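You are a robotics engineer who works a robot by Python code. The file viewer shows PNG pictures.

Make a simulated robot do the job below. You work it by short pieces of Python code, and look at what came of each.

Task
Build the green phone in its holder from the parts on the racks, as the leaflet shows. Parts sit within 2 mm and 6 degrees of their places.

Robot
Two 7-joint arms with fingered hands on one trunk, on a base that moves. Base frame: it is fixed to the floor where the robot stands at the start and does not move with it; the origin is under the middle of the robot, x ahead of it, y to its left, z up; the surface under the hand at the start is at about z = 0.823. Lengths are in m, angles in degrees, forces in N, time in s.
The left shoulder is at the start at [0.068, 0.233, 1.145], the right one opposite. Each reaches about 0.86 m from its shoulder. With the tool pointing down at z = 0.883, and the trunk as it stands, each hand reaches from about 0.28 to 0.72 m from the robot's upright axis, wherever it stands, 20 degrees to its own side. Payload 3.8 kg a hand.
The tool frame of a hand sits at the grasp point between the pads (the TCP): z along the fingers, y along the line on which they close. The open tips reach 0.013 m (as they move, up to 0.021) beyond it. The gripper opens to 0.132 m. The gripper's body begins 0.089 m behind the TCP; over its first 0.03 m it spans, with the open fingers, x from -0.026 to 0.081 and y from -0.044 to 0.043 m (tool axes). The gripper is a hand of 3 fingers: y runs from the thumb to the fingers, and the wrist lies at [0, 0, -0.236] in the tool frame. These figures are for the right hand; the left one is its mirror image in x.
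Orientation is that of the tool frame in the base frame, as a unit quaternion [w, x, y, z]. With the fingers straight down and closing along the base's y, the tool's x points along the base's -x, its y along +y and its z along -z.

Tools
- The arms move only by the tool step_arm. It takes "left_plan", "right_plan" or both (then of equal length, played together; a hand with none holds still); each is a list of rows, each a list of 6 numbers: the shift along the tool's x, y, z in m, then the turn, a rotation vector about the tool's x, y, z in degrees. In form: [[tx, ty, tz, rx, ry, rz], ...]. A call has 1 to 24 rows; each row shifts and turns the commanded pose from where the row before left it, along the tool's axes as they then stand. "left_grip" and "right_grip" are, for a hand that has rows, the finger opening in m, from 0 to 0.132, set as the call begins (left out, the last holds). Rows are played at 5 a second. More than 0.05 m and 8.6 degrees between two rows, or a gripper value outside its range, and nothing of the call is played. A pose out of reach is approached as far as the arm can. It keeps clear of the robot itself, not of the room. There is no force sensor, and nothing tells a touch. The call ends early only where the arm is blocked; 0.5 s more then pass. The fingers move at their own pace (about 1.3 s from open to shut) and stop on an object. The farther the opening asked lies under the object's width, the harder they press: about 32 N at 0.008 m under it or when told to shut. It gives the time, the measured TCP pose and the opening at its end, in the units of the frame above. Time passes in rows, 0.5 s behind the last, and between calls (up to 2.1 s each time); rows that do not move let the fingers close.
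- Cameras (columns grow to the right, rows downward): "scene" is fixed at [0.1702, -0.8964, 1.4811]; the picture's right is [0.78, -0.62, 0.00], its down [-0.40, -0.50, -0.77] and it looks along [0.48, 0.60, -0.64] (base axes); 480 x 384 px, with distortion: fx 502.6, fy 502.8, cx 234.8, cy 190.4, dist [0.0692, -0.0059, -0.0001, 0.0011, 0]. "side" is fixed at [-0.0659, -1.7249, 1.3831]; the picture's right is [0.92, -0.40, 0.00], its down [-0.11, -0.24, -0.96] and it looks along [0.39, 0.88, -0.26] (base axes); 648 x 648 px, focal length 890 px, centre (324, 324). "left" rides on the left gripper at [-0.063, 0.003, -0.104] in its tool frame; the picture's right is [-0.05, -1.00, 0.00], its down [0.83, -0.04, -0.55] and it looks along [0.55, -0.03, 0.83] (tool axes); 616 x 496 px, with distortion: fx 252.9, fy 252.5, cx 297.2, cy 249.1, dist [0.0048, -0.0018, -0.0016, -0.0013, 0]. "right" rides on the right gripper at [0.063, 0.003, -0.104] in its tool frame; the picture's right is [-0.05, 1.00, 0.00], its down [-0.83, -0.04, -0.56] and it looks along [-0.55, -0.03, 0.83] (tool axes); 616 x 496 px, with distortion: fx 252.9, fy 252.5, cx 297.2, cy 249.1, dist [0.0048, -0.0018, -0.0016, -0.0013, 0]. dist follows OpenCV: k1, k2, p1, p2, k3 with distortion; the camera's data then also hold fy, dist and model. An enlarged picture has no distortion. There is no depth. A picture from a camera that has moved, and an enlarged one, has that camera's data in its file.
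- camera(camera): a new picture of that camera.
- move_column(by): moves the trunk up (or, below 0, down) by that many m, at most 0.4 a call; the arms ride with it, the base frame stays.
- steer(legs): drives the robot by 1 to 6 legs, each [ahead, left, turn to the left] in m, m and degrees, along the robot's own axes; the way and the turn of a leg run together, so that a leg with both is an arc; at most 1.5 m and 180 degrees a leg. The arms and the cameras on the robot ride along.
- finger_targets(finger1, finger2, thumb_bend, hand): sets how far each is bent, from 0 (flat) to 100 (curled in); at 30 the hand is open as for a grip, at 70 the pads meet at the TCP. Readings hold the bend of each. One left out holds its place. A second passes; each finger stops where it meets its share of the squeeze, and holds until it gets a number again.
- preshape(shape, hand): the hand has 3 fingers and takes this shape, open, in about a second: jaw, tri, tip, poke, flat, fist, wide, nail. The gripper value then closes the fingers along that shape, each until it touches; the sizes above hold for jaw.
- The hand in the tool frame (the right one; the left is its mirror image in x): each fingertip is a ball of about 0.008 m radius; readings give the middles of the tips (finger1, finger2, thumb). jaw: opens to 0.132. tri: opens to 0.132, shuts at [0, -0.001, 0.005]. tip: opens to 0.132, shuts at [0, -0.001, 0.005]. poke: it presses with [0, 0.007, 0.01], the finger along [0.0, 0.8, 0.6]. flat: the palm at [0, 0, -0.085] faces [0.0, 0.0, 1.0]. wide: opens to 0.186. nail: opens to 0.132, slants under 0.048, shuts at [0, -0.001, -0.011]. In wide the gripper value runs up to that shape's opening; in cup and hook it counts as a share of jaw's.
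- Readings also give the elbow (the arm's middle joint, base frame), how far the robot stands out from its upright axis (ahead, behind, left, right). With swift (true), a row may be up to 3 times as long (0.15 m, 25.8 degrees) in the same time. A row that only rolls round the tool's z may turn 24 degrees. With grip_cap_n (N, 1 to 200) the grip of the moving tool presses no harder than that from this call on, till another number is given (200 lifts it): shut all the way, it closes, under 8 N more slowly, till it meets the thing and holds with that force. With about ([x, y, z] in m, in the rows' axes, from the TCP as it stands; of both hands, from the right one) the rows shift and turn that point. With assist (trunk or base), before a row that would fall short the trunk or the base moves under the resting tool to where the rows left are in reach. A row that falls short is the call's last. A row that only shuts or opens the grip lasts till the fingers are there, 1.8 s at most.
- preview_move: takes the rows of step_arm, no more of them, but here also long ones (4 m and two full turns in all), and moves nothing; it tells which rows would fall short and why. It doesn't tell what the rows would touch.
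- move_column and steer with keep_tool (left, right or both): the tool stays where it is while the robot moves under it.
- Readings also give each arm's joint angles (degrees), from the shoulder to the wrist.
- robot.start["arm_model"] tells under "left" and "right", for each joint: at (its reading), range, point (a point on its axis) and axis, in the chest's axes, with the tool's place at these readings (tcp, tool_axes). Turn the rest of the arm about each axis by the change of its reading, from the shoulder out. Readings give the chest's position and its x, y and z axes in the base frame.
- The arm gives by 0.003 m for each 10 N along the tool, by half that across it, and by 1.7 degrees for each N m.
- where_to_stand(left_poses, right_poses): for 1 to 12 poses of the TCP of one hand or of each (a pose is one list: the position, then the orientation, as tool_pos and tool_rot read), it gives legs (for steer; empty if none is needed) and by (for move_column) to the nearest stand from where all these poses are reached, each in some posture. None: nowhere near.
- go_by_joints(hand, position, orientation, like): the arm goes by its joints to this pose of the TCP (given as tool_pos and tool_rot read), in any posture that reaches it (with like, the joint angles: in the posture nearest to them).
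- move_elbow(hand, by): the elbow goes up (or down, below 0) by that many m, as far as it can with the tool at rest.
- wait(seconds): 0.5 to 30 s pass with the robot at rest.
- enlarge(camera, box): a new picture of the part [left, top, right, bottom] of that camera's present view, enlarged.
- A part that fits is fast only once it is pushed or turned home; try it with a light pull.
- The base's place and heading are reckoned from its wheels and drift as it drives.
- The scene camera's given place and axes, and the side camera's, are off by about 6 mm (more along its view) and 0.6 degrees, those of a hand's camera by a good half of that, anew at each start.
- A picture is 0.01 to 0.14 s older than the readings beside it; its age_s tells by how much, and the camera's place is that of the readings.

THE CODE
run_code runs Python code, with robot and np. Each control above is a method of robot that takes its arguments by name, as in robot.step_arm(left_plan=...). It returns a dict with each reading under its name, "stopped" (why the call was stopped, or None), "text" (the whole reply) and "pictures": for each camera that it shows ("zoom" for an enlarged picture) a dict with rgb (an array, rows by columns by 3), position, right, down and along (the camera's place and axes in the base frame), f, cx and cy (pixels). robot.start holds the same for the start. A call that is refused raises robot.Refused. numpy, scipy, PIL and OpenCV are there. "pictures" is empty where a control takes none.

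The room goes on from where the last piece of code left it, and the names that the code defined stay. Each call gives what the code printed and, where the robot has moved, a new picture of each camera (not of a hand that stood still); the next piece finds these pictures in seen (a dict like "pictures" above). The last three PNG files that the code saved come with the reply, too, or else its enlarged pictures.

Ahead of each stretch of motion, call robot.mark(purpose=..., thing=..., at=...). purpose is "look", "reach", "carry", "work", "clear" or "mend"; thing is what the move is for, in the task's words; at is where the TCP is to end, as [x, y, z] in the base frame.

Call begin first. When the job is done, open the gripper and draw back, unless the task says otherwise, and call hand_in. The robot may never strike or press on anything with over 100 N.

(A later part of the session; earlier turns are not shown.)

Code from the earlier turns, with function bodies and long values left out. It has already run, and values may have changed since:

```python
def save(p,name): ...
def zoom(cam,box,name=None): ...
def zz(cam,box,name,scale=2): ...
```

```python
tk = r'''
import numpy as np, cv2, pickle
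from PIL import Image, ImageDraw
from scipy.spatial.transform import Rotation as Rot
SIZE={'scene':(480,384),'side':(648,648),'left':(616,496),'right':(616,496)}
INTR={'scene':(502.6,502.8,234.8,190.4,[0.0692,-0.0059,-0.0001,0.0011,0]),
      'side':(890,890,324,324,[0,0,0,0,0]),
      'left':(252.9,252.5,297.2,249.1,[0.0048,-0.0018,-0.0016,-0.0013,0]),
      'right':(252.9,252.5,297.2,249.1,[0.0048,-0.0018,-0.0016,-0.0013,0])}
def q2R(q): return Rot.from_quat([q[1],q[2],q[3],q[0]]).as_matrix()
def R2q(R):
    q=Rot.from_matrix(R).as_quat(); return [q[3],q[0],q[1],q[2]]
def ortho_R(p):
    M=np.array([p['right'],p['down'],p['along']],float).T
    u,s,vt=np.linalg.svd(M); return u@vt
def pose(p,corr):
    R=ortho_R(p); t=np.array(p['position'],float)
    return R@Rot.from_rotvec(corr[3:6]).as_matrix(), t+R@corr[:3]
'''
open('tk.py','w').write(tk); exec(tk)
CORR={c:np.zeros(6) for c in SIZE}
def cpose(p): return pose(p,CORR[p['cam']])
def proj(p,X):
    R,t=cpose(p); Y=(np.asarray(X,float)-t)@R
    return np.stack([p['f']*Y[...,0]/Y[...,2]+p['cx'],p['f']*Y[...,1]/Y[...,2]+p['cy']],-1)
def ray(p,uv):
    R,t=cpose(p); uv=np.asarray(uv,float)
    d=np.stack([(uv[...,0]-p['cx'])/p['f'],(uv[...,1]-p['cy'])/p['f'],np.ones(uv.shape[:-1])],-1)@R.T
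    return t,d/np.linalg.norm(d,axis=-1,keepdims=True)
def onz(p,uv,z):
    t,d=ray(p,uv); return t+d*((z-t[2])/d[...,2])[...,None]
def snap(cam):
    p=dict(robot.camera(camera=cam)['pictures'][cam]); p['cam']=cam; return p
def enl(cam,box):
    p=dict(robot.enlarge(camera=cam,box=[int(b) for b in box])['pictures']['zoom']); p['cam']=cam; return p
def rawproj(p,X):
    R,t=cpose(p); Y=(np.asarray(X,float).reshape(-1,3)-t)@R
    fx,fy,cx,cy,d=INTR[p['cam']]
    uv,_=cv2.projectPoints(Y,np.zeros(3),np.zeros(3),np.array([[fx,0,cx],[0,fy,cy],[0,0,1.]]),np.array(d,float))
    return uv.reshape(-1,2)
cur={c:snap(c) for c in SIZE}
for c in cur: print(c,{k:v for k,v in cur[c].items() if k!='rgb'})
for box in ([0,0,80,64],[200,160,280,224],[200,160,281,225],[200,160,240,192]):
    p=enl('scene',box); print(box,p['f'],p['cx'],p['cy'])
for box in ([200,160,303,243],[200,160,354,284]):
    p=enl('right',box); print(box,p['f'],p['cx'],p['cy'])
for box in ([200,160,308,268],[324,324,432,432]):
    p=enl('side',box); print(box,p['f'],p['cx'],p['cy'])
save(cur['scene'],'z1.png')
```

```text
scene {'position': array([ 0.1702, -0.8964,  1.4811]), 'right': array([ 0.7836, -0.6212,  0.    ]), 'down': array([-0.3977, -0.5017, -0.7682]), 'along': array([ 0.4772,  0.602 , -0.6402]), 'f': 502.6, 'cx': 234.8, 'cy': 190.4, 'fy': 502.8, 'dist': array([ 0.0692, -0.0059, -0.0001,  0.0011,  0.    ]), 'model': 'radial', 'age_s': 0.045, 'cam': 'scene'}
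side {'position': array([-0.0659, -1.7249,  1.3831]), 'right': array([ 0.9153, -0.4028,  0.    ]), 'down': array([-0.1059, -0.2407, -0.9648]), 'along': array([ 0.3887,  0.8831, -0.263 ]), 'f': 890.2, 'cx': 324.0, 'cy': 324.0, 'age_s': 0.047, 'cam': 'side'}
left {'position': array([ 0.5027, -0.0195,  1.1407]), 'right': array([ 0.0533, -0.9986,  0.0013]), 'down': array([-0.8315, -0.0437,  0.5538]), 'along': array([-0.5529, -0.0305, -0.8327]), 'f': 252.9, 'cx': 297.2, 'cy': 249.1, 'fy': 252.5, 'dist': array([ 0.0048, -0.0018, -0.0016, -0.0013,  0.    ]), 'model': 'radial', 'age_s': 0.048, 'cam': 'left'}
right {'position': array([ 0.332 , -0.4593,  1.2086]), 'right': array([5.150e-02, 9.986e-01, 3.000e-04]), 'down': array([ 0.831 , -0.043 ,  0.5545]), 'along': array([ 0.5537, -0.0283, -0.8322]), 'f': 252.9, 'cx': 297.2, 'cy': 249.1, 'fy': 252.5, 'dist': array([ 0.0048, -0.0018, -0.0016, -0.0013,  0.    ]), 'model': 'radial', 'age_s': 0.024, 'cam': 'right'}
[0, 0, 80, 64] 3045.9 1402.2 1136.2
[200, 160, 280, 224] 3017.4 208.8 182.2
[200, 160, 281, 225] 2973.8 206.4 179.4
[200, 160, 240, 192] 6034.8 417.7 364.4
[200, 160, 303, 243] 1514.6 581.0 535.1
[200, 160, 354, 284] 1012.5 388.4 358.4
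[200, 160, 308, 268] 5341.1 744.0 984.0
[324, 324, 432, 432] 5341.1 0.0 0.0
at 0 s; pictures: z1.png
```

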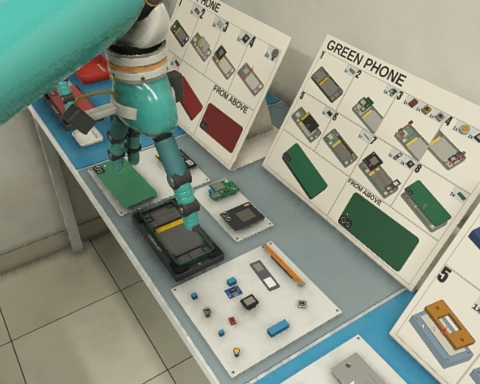

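```python
def tiles(cam,box,mag=6):
    W,H=SIZE[cam]; w=int(round(W/mag)); h=int(round(H/mag))
    x0,y0,x1,y1=box; x0=max(0,x0);y0=max(0,y0);x1=min(W,x1);y1=min(H,y1)
    def st(a,b,s,M):
        if b-a<=s: 
            return [int(np.clip(round((a+b-s)/2),0,M-s))]
        n=int(np.ceil((b-a-s)/(s*0.88)))+1
        return [int(np.clip(round(v),0,M-s)) for v in np.linspace(a,b-s,n)]
    return [enl(cam,[x,y,x+w,y+h]) for y in st(y0,y1,h,H) for x in st(x0,x1,w,W)]
def grab(cam,pts,mag=6,margin=3):
    p=snap(cam); uv=rawproj(p,pts)
    return tiles(cam,[*(uv.min(0)-margin),*(uv.max(0)+margin)],mag)
def sample(T,X):
    out=np.zeros(X.shape[:2]+(3,),np.uint8); best=np.zeros(X.shape[:2])
    for p in T:
        uv=proj(p,X); h,w=p['rgb'].shape[:2]
        m=np.minimum(np.minimum(uv[...,0],w-uv[...,0]),np.minimum(uv[...,1],h-uv[...,1]))
        k=m>best
        if not k.any(): continue
        im=cv2.remap(p['rgb'],(uv[...,0]-.5).astype(np.float32),(uv[...,1]-.5).astype(np.float32),cv2.INTER_CUBIC,borderMode=cv2.BORDER_REPLICATE)
        out[k]=im[k]; best[k]=m[k]
    return out
def ortho(T,c,size,z,res,grid=0.01,gain=1.0,gamma=1.0,yaw=0):
    # picture: up = +x, left = +y. size=(along x, along y)
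    H=int(round(size[0]/res)); W=int(round(size[1]/res))
    xs=size[0]/2-(np.arange(H)+.5)*res; ys=size[1]/2-(np.arange(W)+.5)*res
    X=np.zeros((H,W,3)); a=np.radians(yaw)
    X[...,0]=c[0]+np.cos(a)*xs[:,None]-np.sin(a)*ys[None,:]; X[...,1]=c[1]+np.sin(a)*xs[:,None]+np.cos(a)*ys[None,:]; X[...,2]=z
    im=sample(T,X)
    if gain!=1 or gamma!=1: im=(np.clip((im/255.)**gamma*gain,0,1)*255).astype(np.uint8)
    if grid:
        I=Image.fromarray(im); d=ImageDraw.Draw(I)
        gx=np.arange(np.ceil((c[0]-size[0]/2)/grid),(c[0]+size[0]/2)/grid)*grid
        gy=np.arange(np.ceil((c[1]-size[1]/2)/grid),(c[1]+size[1]/2)/grid)*grid
        for x in gx:
            v=(c[0]+size[0]/2-x)/res; d.text((2,v-5),'%.0f'%(x*1000),fill=(255,0,255))
            for y in gy:
                u=(c[1]+size[1]/2-y)/res; d.line([u-3,v,u+3,v],fill=(255,0,255)); d.line([u,v-3,u,v+3],fill=(255,0,255))
        for y in gy:
            u=(c[1]+size[1]/2-y)/res; d.text((u-10,2),'%.0f'%(y*1000),fill=(255,0,255))
        im=np.array(I)
    return im
def sv(im,name): Image.fromarray(im).save(name)
T0={}
T0['scene']=tiles('scene',[70,120,350,384])
T0['side']=tiles('side',[215,330,450,480])
T0['right']=tiles('right',[195,135,616,320])
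T0['left']=tiles('left',[255,0,616,180])
print({k:len(v) for k,v in T0.items()})
for i,c in enumerate(['scene','right','side']):
    sv(ortho(T0[c],(0.5,-0.24),(0.32,0.72),0.823,0.0005,grid=0.05),f'z{i+1}.png')
```

```text
{'scene': 20, 'side': 6, 'right': 15, 'left': 12}
at 0 s; pictures: z1.png, z2.png, z3.png
```

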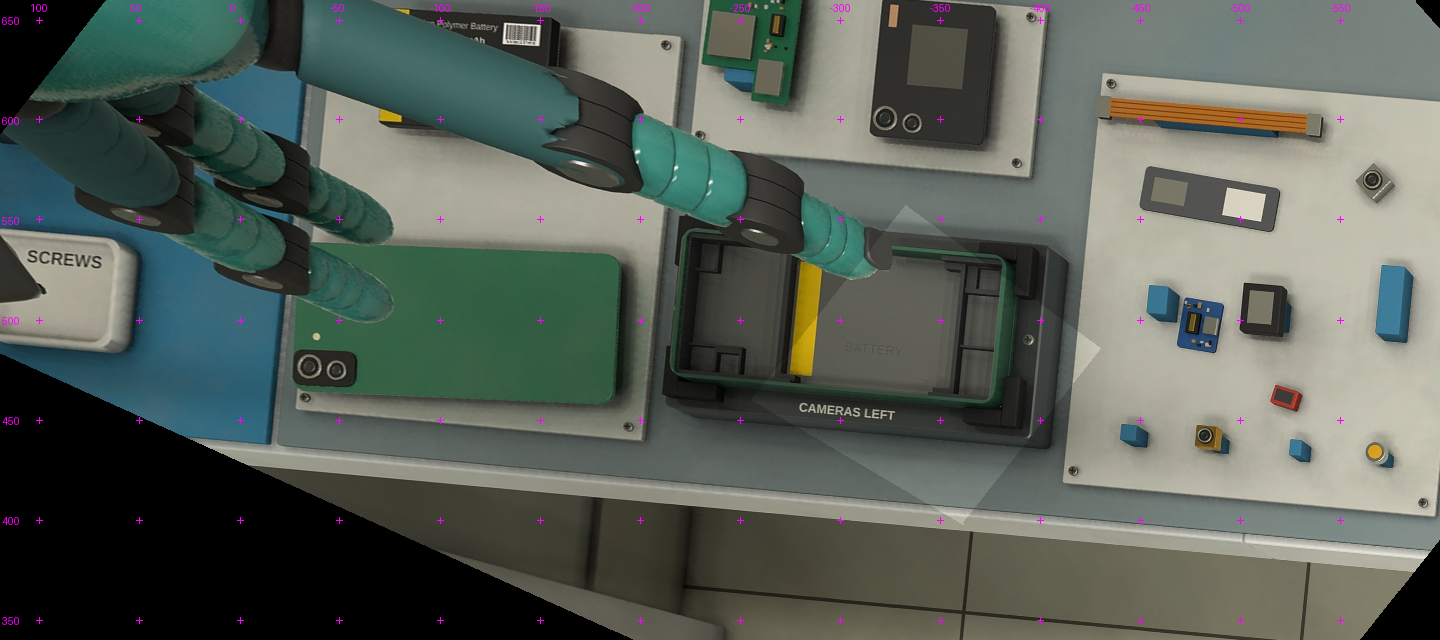

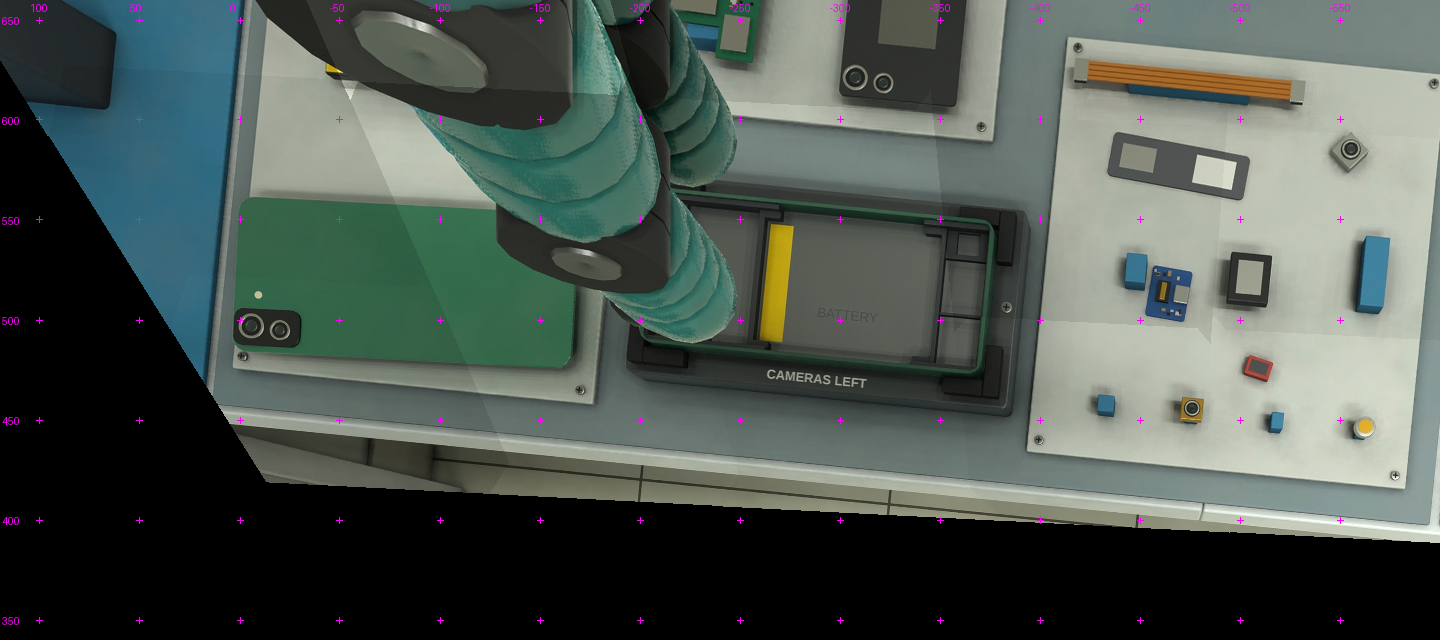

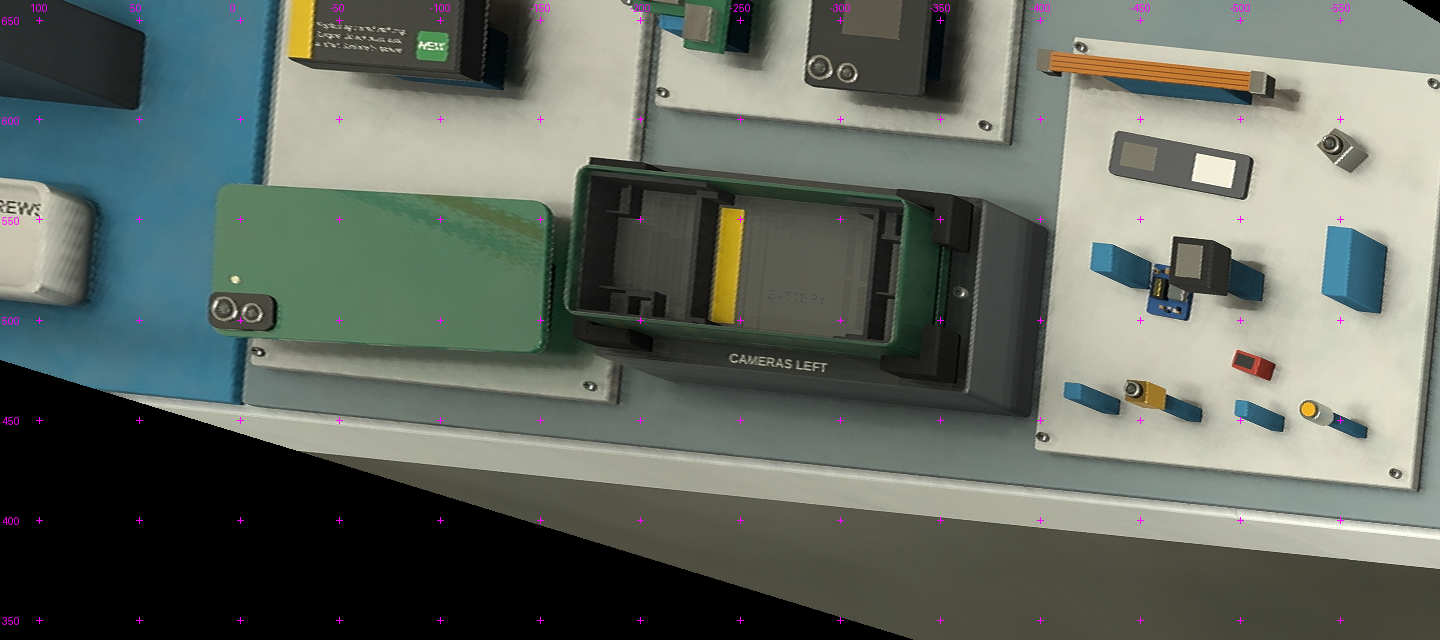

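```python
for i,c in enumerate(['scene','right','left']):
    sv(ortho(T0[c],(0.56,-0.29),(0.36,0.68),0.823,0.0005,grid=0.05),f'z{i+1}.png')
```

```text
at 0 s; pictures: z1.png, z2.png, z3.png
```

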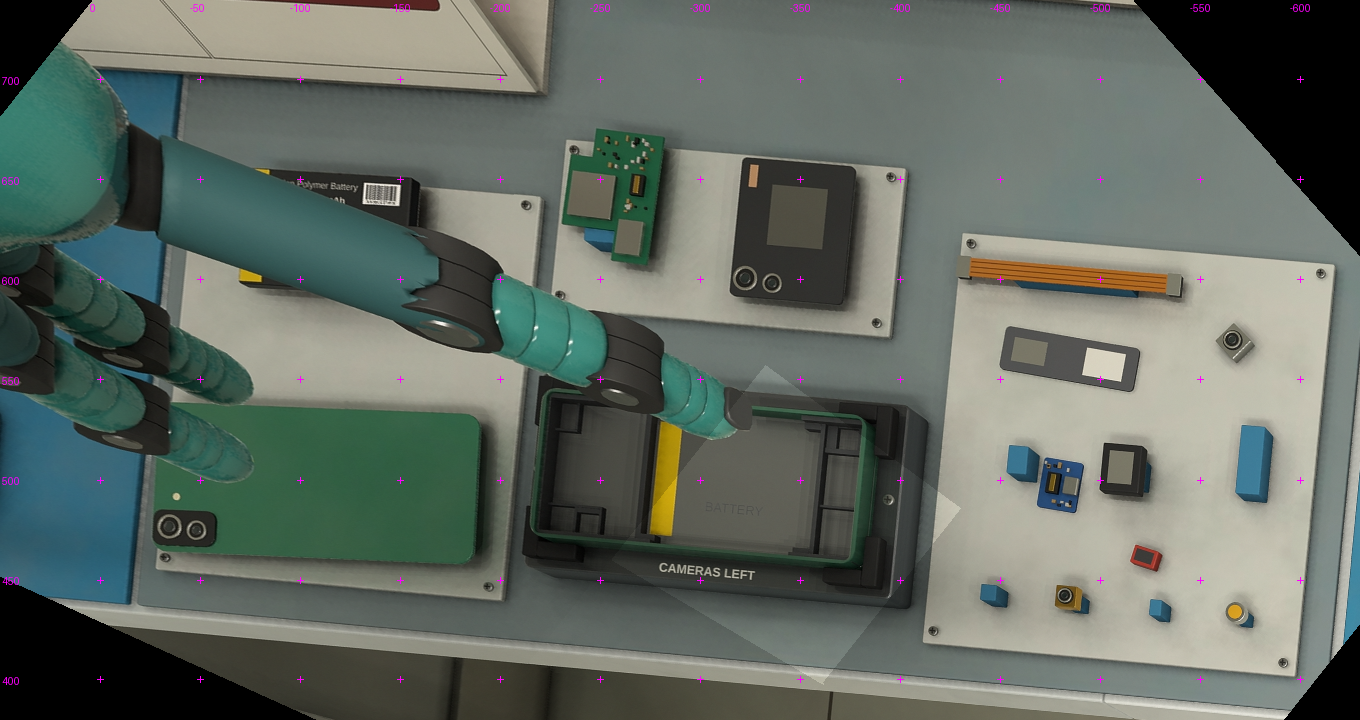

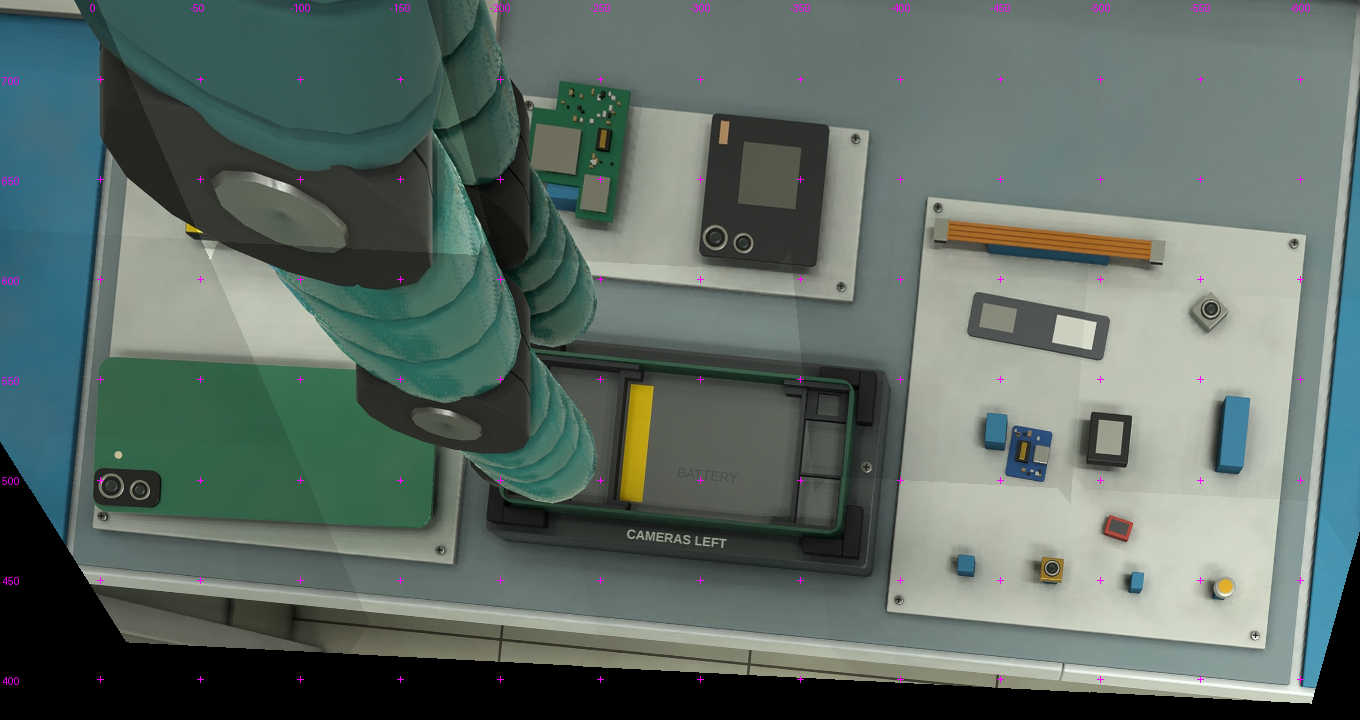

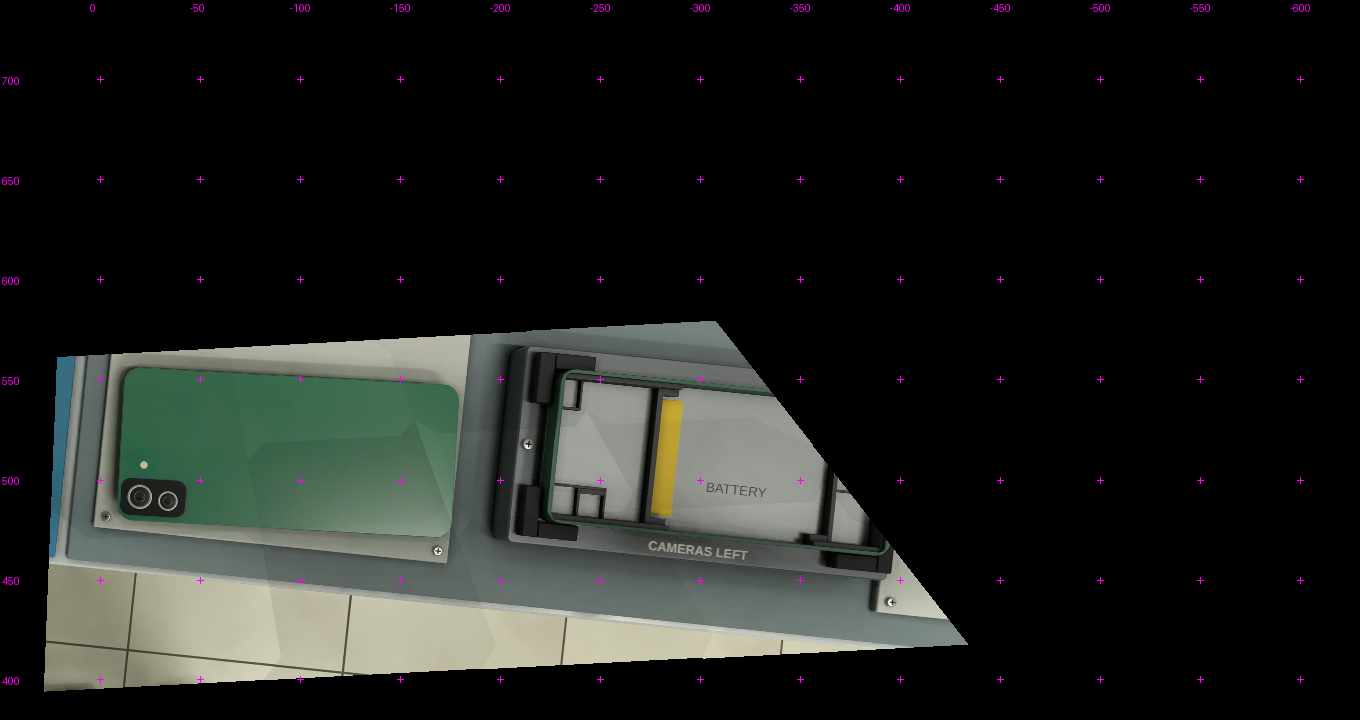

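```python
from scipy.optimize import least_squares
def symc(T,c,z,r=0.0025,search=0.0012,res=0.00005):
    S=2*(r+search)+0.001
    im=ortho(T,c,(S,S),z,res,grid=0); g=cv2.GaussianBlur(im.astype(np.float32),(0,0),1.5)
    n=im.shape[0]; k=int(r/res); s=int(search/res)
    yy,xx=np.mgrid[-k:k+1,-k:k+1]; m=(xx**2+yy**2<=k*k)
    best=(-2,0,0); c0=n//2
    def sc(i,j):
        P=g[i-k:i+k+1,j-k:j+k+1]; A=P[m]; B=P[::-1,::-1][m]; A=A-A.mean(0);B=B-B.mean(0)
        return (A*B).sum()/((A*A).sum()+1e-6)
    for i in range(c0-s,c0+s+1,2):
        for j in range(c0-s,c0+s+1,2):
            v=sc(i,j)
            if v>best[0]: best=(v,i,j)
    _,i0,j0=best
    for i in range(i0-1,i0+2):
        for j in range(j0-1,j0+2):
            v=sc(i,j)
            if v>best[0]: best=(v,i,j)
    v,i,j=best
    X=np.array([c[0]+S/2-(i+.5)*res,c[1]+S/2-(j+.5)*res,z])
    im=im.copy(); cv2.drawMarker(im,(j,i),(255,0,255),cv2.MARKER_CROSS,12,1)
    return X,v,im
OBS=[]  # (name, cam, Rnom, tnom, xy normalised, weight)
def addobs(name,T,X,w=1.0):
    p=T[0] if isinstance(T,list) else T
    R,t=cpose(p); Y=(X-t)@R
    OBS.append(dict(name=name,cam=p['cam'],R=ortho_R(p),t=np.array(p['position'],float),xy=Y[:2]/Y[2],w=w,view=p.get('view','start')))
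def sheet(ims,labels,cols=10,s=140):
    rows=(len(ims)+cols-1)//cols; out=np.zeros((rows*s,cols*s,3),np.uint8)
    for n,(im,l) in enumerate(zip(ims,labels)):
        a=cv2.resize(im,(s,s),interpolation=cv2.INTER_AREA); cv2.putText(a,l,(2,12),cv2.FONT_HERSHEY_SIMPLEX,0.4,(255,255,0),1)
        out[n//cols*s:(n//cols+1)*s,n%cols*s:(n%cols+1)*s]=a
    return out
A=lambda u,v:(0.74-v*.0005,0.05-u*.0005)
Bc=lambda u,v:(0.66-v*.0005,0.12-u*.0005)
pick={'scene':dict(S1=A(933,631),S2=A(1283,662),S3=A(971,243),S4=A(1321,273),B2=A(876,323),B3=A(891,177),B4=A(573,149),L1=A(165,557),L2=A(488,586),L3=A(526,205),H1=A(888,499),C1=A(169,526),C2=A(196,530),C3=A(176,496),P1=A(744,278),P2=A(772,283),mot=A(1235,611),gold=A(1064,595),silv=A(1232,339)),
'right':dict(S1=A(898,600),S2=A(1255,635),S3=A(937,207),S4=A(1294,243),B2=A(841,286),B3=A(855,138),L1=A(103,516),L2=A(440,549),H1=A(866,467),C1=A(111,486),C2=A(140,490),C3=A(118,454),P1=A(715,237),P2=A(743,243),mot=A(1225,586),gold=A(1052,568),silv=A(1210,308)),
'left':dict(S1=A(891,602),L1=A(105,516),L2=A(437,551),H2=A(528,443),C1=A(139,496),C2=A(168,501),C3=A(144,464)),
'side':dict(S1=Bc(1042,436),S2=Bc(1395,473),S3=Bc(1080,47),S4=Bc(1433,83),B1=Bc(663,92),B2=Bc(985,125),L1=Bc(258,351),L2=Bc(589,385),H1=Bc(960,292),C3=Bc(235,279),mot=Bc(1308,409),P1=Bc(819,67),P2=Bc(847,73),C1=Bc(223,308),C2=Bc(251,313))}
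ims=[];labs=[];found={}
for cam,d in pick.items():
    for n,c in d.items():
        r={'C1':.0075,'C2':.006,'P1':.0075,'P2':.0055,'mot':.004,'gold':.003,'silv':.003,'C3':.003}.get(n,.003)
        X,v,im=symc(T0[cam],c,0.823,r=r); ims.append(im); labs.append(f'{cam[:2]} {n} {v:.2f}'); found[cam,n]=X
sv(sheet(ims,labs),'z1.png')
```

```text
at 0 s; pictures: z1.png
```

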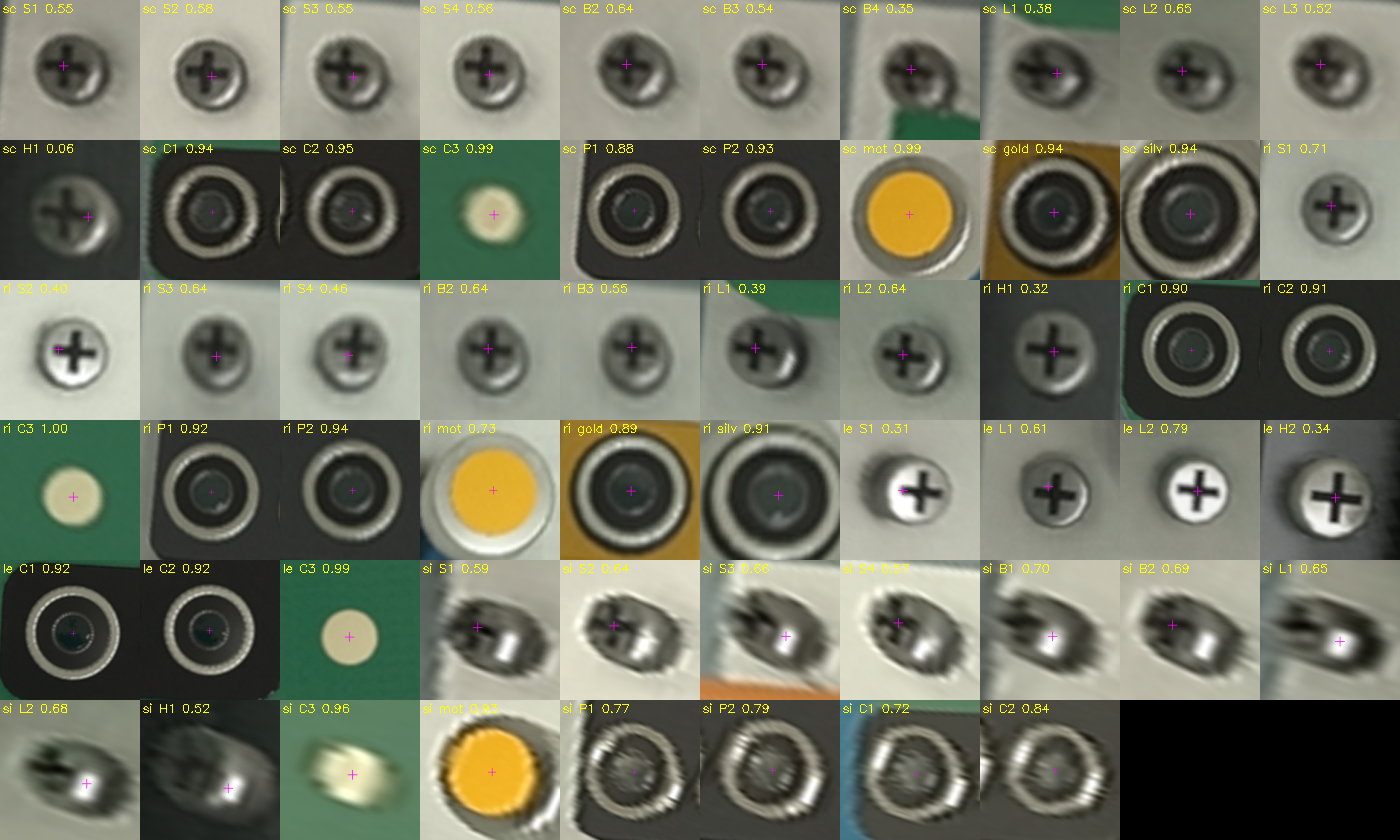

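```python
def crossc(T,c,z,search=0.0012,res=0.00005,L=0.0013):
    S=0.008
    im=ortho(T,c,(S,S),z,res,grid=0); g=cv2.GaussianBlur(im.astype(np.float32).mean(2),(0,0),1)
    k=int(L/res)+2; yy,xx=np.mgrid[-k:k+1,-k:k+1]*res; a=np.radians(5)
    u=np.cos(a)*xx+np.sin(a)*yy; w=-np.sin(a)*xx+np.cos(a)*yy
    tpl=1.-(((abs(u)<L)&(abs(w)<.00025))|((abs(w)<L)&(abs(u)<.00025)))
    tpl=cv2.GaussianBlur(tpl.astype(np.float32),(0,0),2.5)
    mask=(xx**2+yy**2<(L*1.1)**2).astype(np.float32)
    r=cv2.matchTemplate(g,tpl,cv2.TM_CCOEFF_NORMED,mask=mask); r=np.nan_to_num(r,nan=-1,posinf=-1,neginf=-1)
    n=im.shape[0]; s=int(search/res); c0=n//2-k
    sub=r[c0-s:c0+s+1,c0-s:c0+s+1]; i,j=np.unravel_index(sub.argmax(),sub.shape); v=sub.max(); i+=c0-s+k; j+=c0-s+k
    X=np.array([c[0]+S/2-(i+.5)*res,c[1]+S/2-(j+.5)*res,z])
    im=im.copy(); cv2.drawMarker(im,(int(j),int(i)),(255,0,255),cv2.MARKER_CROSS,12,1)
    return X,v,im
ims=[];labs=[]
for cam,d in pick.items():
    for n,c in d.items():
        if n[0] in 'SBLH':
            cc=np.array(c)+(np.array([0.0005,0.0012]) if cam=='side' else 0)
            X,v,im=crossc(T0[cam],cc,0.823); ims.append(im); labs.append(f'{cam[:2]} {n} {v:.2f}'); found[cam,n]=X
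sv(sheet(ims,labs),'z1.png')
```

```text
at 0 s; pictures: z1.png
```

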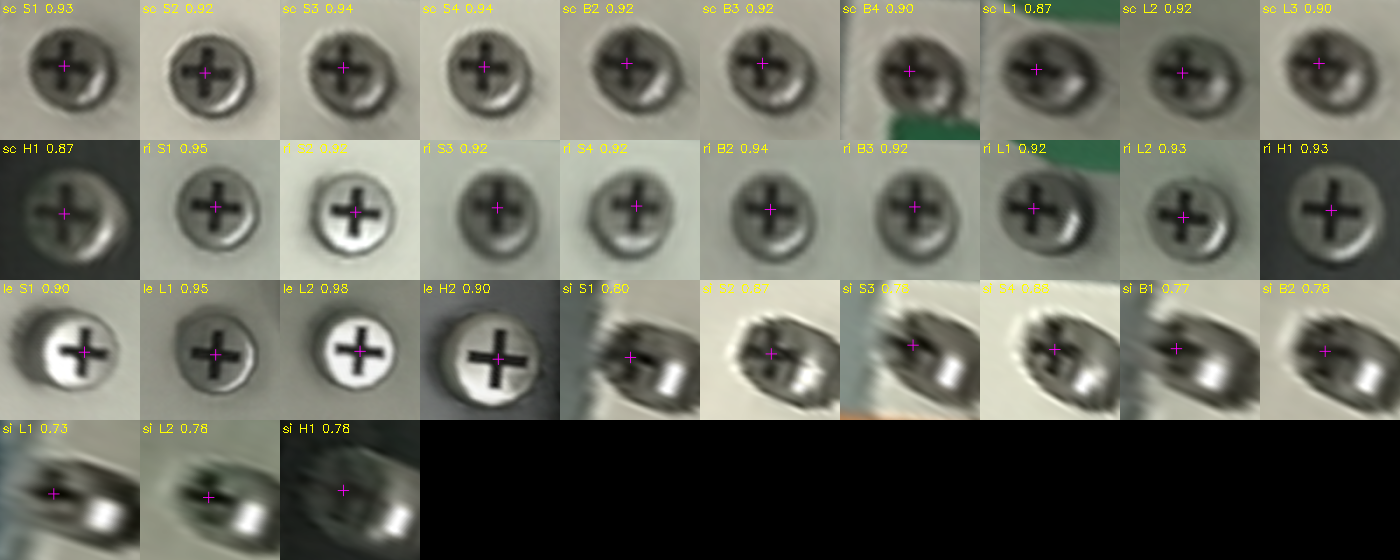

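```python
OBS=[]
for (cam,n),X in found.items(): addobs(n,T0[cam],X,w=1.0)
LM={}
FEFF={'scene':3017,'side':5341,'left':1515,'right':1515}
VOFF={}
def BA(verbose=True,viewsig=(0.0003,0.0007),extra=None):
    names=sorted({o['name'] for o in OBS}); names=[n for n in names if sum(o['name']==n for o in OBS)>=2]
    cams=list(SIZE); views=sorted({(o['cam'],o['view']) for o in OBS if o['cam'] in('left','right') and o['view']!='start'})
    obs=[o for o in OBS if o['name'] in names]
    def init(n):
        if n in LM: return LM[n]
        Am=np.zeros((3,3));b=np.zeros(3)
        for o in obs:
            if o['name']==n:
                d=o['R']@np.r_[o['xy'],1]; d/=np.linalg.norm(d); M=np.eye(3)-np.outer(d,d); Am+=M;b+=M@o['t']
        return np.linalg.solve(Am,b)
    x0=np.concatenate([CORR[c] for c in cams]+[init(n) for n in names]+[np.zeros(6*len(views))]+[[0.824]])
    ci=np.array([cams.index(o['cam']) for o in obs]); ni=np.array([names.index(o['name']) for o in obs])
    vi=np.array([views.index((o['cam'],o['view'])) if (o['cam'],o['view']) in views else len(views) for o in obs])
    Rn=np.array([o['R'] for o in obs]); tn=np.array([o['t'] for o in obs]); xy=np.array([o['xy'] for o in obs]); w=np.array([o['w']*FEFF[o['cam']] for o in obs])/0.6
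    scr=[i for i,n in enumerate(names) if n[0] in 'SBL' and n[1].isdigit()]
    sig=np.array([[.006,.006,.010,.011,.011,.011] if c in('scene','side') else [.003,.003,.004,.006,.006,.006] for c in cams])
    nl=len(names)
    def parts(x): return x[:24].reshape(4,6),x[24:24+3*nl].reshape(-1,3),x[24+3*nl:-1].reshape(-1,6),x[-1]
    def rep(x):
        C,L,V,zs=parts(x); V=np.vstack([V,np.zeros(6)]); c=C[ci]+V[vi]
        Y=np.einsum('nij,ni->nj',Rn,L[ni]-tn)-c[:,:3]; Y=Rot.from_rotvec(c[:,3:]).inv().apply(Y)
        return (Y[:,:2]/Y[:,2:]-xy)*w[:,None]
    def f(x):
        C,L,V,zs=parts(x)
        e=[rep(x).ravel(),(C/sig).ravel(),(L[scr,2]-zs)/0.00005,(V/np.repeat(viewsig,3)).ravel()]
        if extra: e.append(extra(dict(zip(names,L)),dict(zip(cams,C)),zs))
        return np.concatenate(e)
    s=least_squares(f,x0,x_scale=0.001,loss='soft_l1',f_scale=2.5)
    C,L,V,zs=parts(s.x)
    for c,v in zip(cams,C): CORR[c]=v.copy()
    for n,v in zip(names,L): LM[n]=v.copy()
    for k,v in zip(views,V): VOFF[k]=v.copy()
    r=rep(s.x)*0.6
    cov=np.linalg.inv(s.jac.T@s.jac); sd=np.sqrt(np.diag(cov))
    if verbose:
        for i,c in enumerate(cams): print(c,np.round(C[i,:3]*1000,1),np.round(np.degrees(C[i,3:]),2),'sd',np.round(sd[6*i:6*i+3]*1000,1),np.round(np.degrees(sd[6*i+3:6*i+6]),2),'rms px %.2f'%np.sqrt((r[ci==i]**2).mean()))
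        print('screw z %.4f +- %.4f'%(zs,sd[-1]))
        for k,v in zip(views,V): print(k,np.round(v[:3]*1000,2),np.round(np.degrees(v[3:]),3))
        print('big',[(o['cam'],o['view'],o['name'],np.round(e,1).tolist()) for o,e in zip(obs,r) if np.abs(e).max()>1.8])
    return zs
BA()
for n,v in LM.items(): print(n,np.round(v*1000,1))
```

```text
scene [ 2.9 -1.9  8.6] [0.85 0.   0.55] sd [2.6 2.6 4.1] [0.08 0.14 0.12] rms px 0.09
side [ 1.5 -0.2 -7.9] [-0.01 -0.14  0.13] sd [4.1 2.8 8.1] [0.05 0.15 0.06] rms px 0.08
left [ 1.2  1.  -2. ] [-0.03 -0.08 -0.14] sd [2.6 2.5 2.5] [0.3  0.13 0.15] rms px 0.05
right [ 1.7 -1.9  1.3] [-0.   -0.19  0.07] sd [2.2 2.2 2.4] [0.14 0.1  0.13] rms px 0.10
screw z 0.8225 +- 0.0029
big []
B2 [ 595.3 -370.7  822.5]
B3 [ 669.1 -378.2  822.5]
C1 [492.  -20.3 832.8]
C2 [489.9 -34.1 832.8]
C3 [507.6 -22.3 831.6]
H1 [ 500.  -385.2  833.8]
L1 [481.6  -3.1 822.5]
L2 [ 464.5 -170.7  822.5]
P1 [ 612.8 -311.8  831.2]
P2 [ 610.1 -325.4  831.3]
S1 [ 439.1 -399.   822.5]
S2 [ 421.  -576.7  822.5]
S3 [ 634.7 -419.   822.5]
S4 [ 616.6 -596.8  822.5]
gold [ 450.5 -474.8  835.4]
mot [ 442.  -558.7  833.9]
silv [ 581.1 -554.   826.4]
at 0 s; pictures: none, as the robot has not moved
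```

```python
YAW=-5.82
for i,c in enumerate(['scene','right','left']):
    sv(ortho(T0[c],(0.509,-0.299),(0.10,0.18),0.835,0.000125,grid=0.01,yaw=YAW,gamma=0.6,gain=1.1),f'z{i+1}.png')
```

```text
at 0 s; pictures: z1.png, z2.png, z3.png
```

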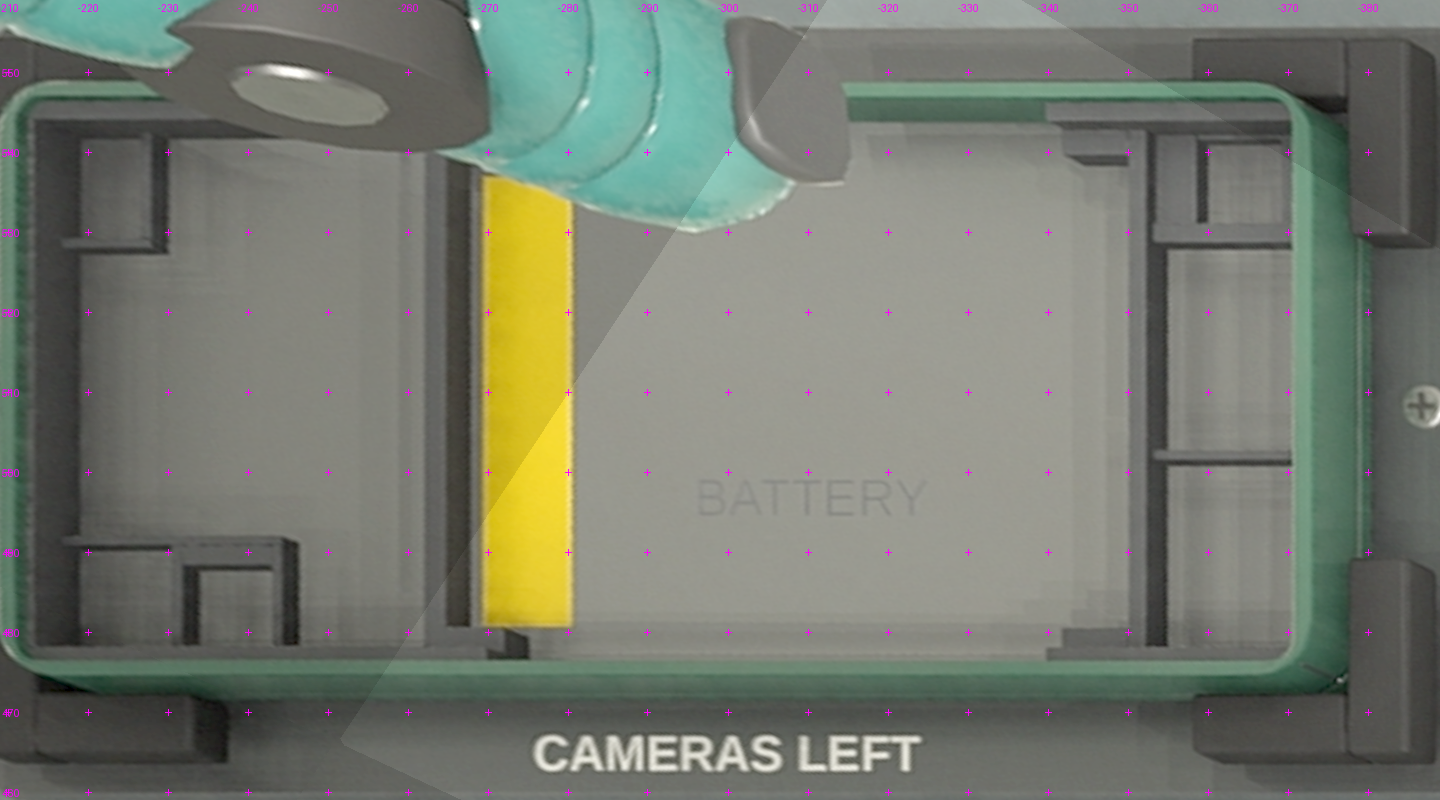

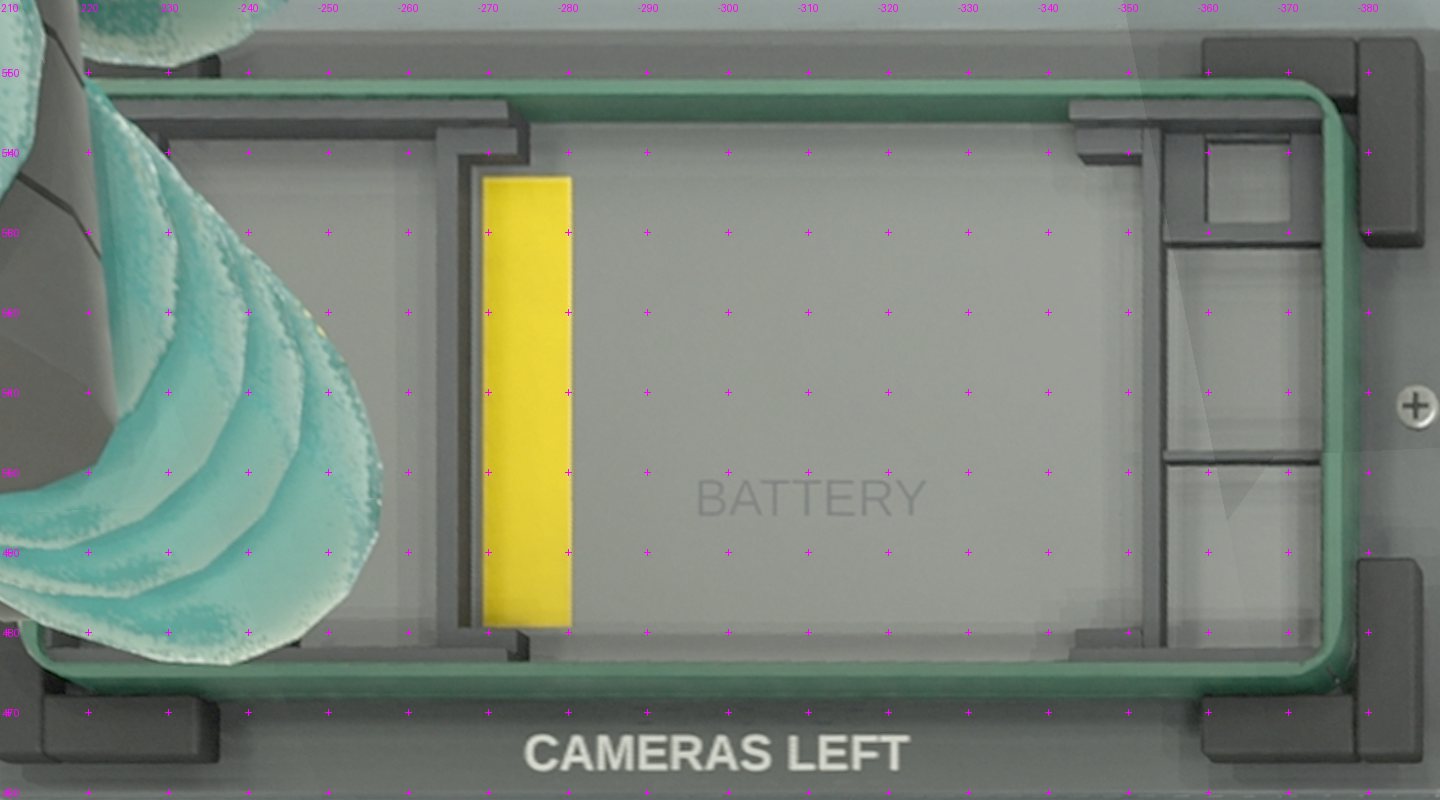

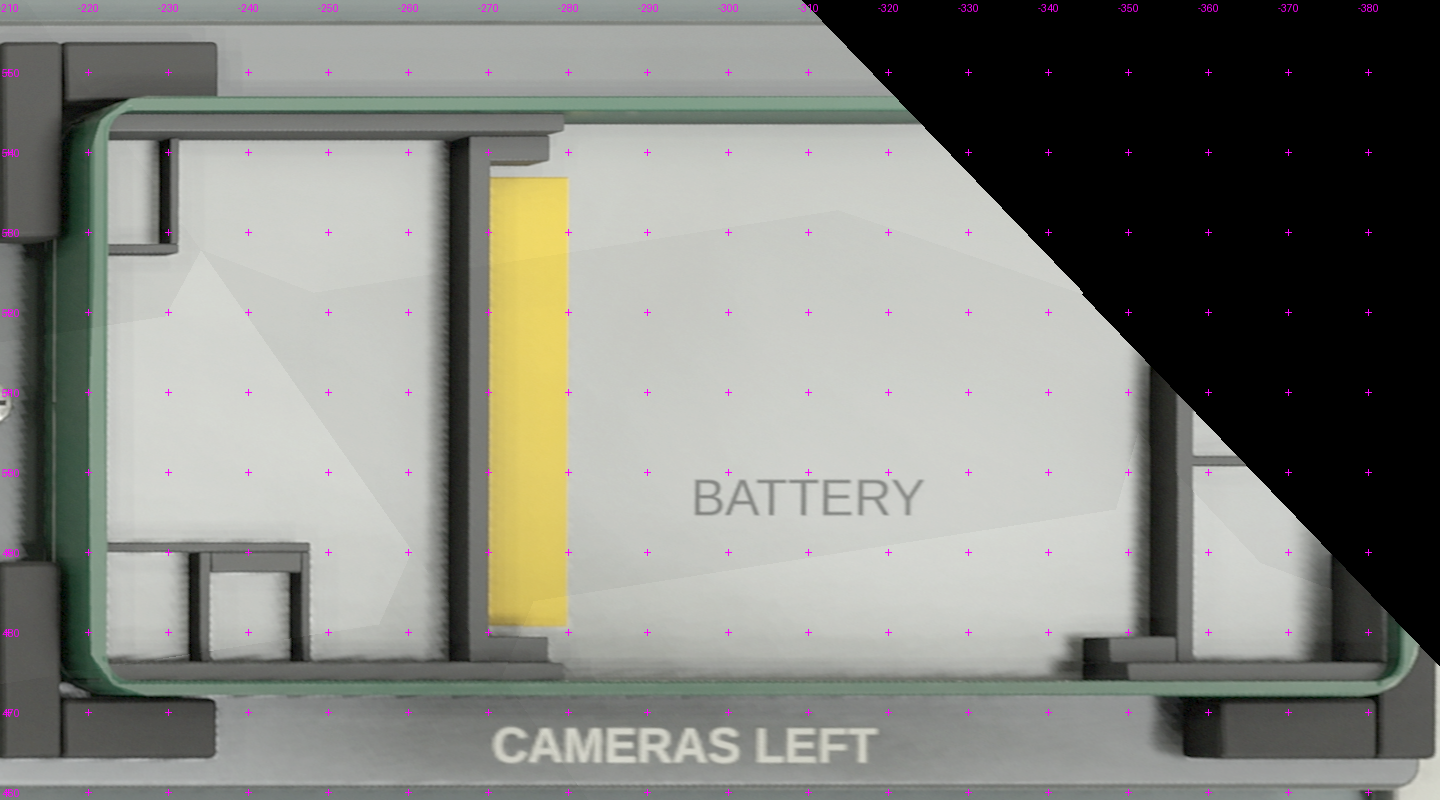

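```python
def sweep(TA,TB,c,size,zs,res=0.0001,yaw=None):
    yaw=YAW if yaw is None else yaw
    sc=[]
    for z in zs:
        ims=[]
        for T in (TA,TB):
            g=ortho(T,c,size,z,res,grid=0,yaw=yaw).astype(np.float32)
            g=cv2.GaussianBlur(g,(0,0),2)-cv2.GaussianBlur(g,(0,0),8); ims.append((g-g.mean())/(g.std()+1e-6))
        sc.append((ims[0]*ims[1]).mean())
    sc=np.array(sc); i=sc.argmax(); return round(float(zs[i]),5),round(float(sc[i]),2)
zs=np.arange(0.819,0.842,0.0001)
items=dict(plate=((0.5765,-0.469),(0.014,0.058)),red=((0.476,-0.509),(0.008,0.010)),sub=((0.512,-0.465),(0.018,0.014)),spk=((0.515,-0.503),(0.02,0.016)),
 flex=((0.613,-0.475),(0.006,0.105)),board=((0.665,-0.255),(0.03,0.02)),shield=((0.655,-0.235),(0.028,0.028)),cover2=((0.645,-0.337),(0.04,0.04)),yellow=((0.517,-0.275),(0.02,0.015)),text=((0.496,-0.31),(0.008,0.03)))
for n,(c,s) in items.items():
    print(n,sweep(T0['scene'],T0['right'],c,s,zs),sweep(T0['side'],T0['right'],c,s,zs))
```

```text
plate (0.8223, 0.98) (0.8223, 0.9)
red (0.825, 0.97) (0.8251, 0.89)
sub (0.8232, 0.71) (0.8228, 0.37)
spk (0.8351, 0.98) (0.835, 0.85)
flex (0.8308, 0.97) (0.8306, 0.92)
board (0.8321, 0.93) (0.8321, 0.54)
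shield (0.8317, 0.72) (0.8323, 0.47)
cover2 (0.8311, 0.95) (0.8312, 0.85)
yellow (0.835, 0.94) (0.8348, 0.64)
text (0.8349, 0.95) (0.8349, 0.63)
at 0 s; pictures: none, as the robot has not moved
```

```python
def lab(im,t):
    im=im.copy(); cv2.putText(im,t,(30,im.shape[0]-8),cv2.FONT_HERSHEY_SIMPLEX,0.6,(255,255,0),2); return im
its=dict(red=((0.476,-0.509),0.825),gold=((0.4505,-0.4748),0.8345),silv=((0.581,-0.554),0.8255),mot=((0.442,-0.5587),0.8339),sub=((0.512,-0.465),0.8225),spk=((0.515,-0.503),0.835))
rows=[]
for cam in ('right','scene'):
    rows.append([lab(ortho(T0[cam],c,(0.036,0.036),z,0.00008,grid=0.005,yaw=YAW),n+' '+cam) for n,(c,z) in its.items()])
sv(np.vstack([np.hstack(rows[0][:3]),np.hstack(rows[1][:3])]),'z1.png')
sv(np.vstack([np.hstack(rows[0][3:]),np.hstack(rows[1][3:])]),'z2.png')
zz('side',[290,405,370,470],'z3.png')
```

```text
at 0 s; pictures: z1.png, z2.png, z3.png
```

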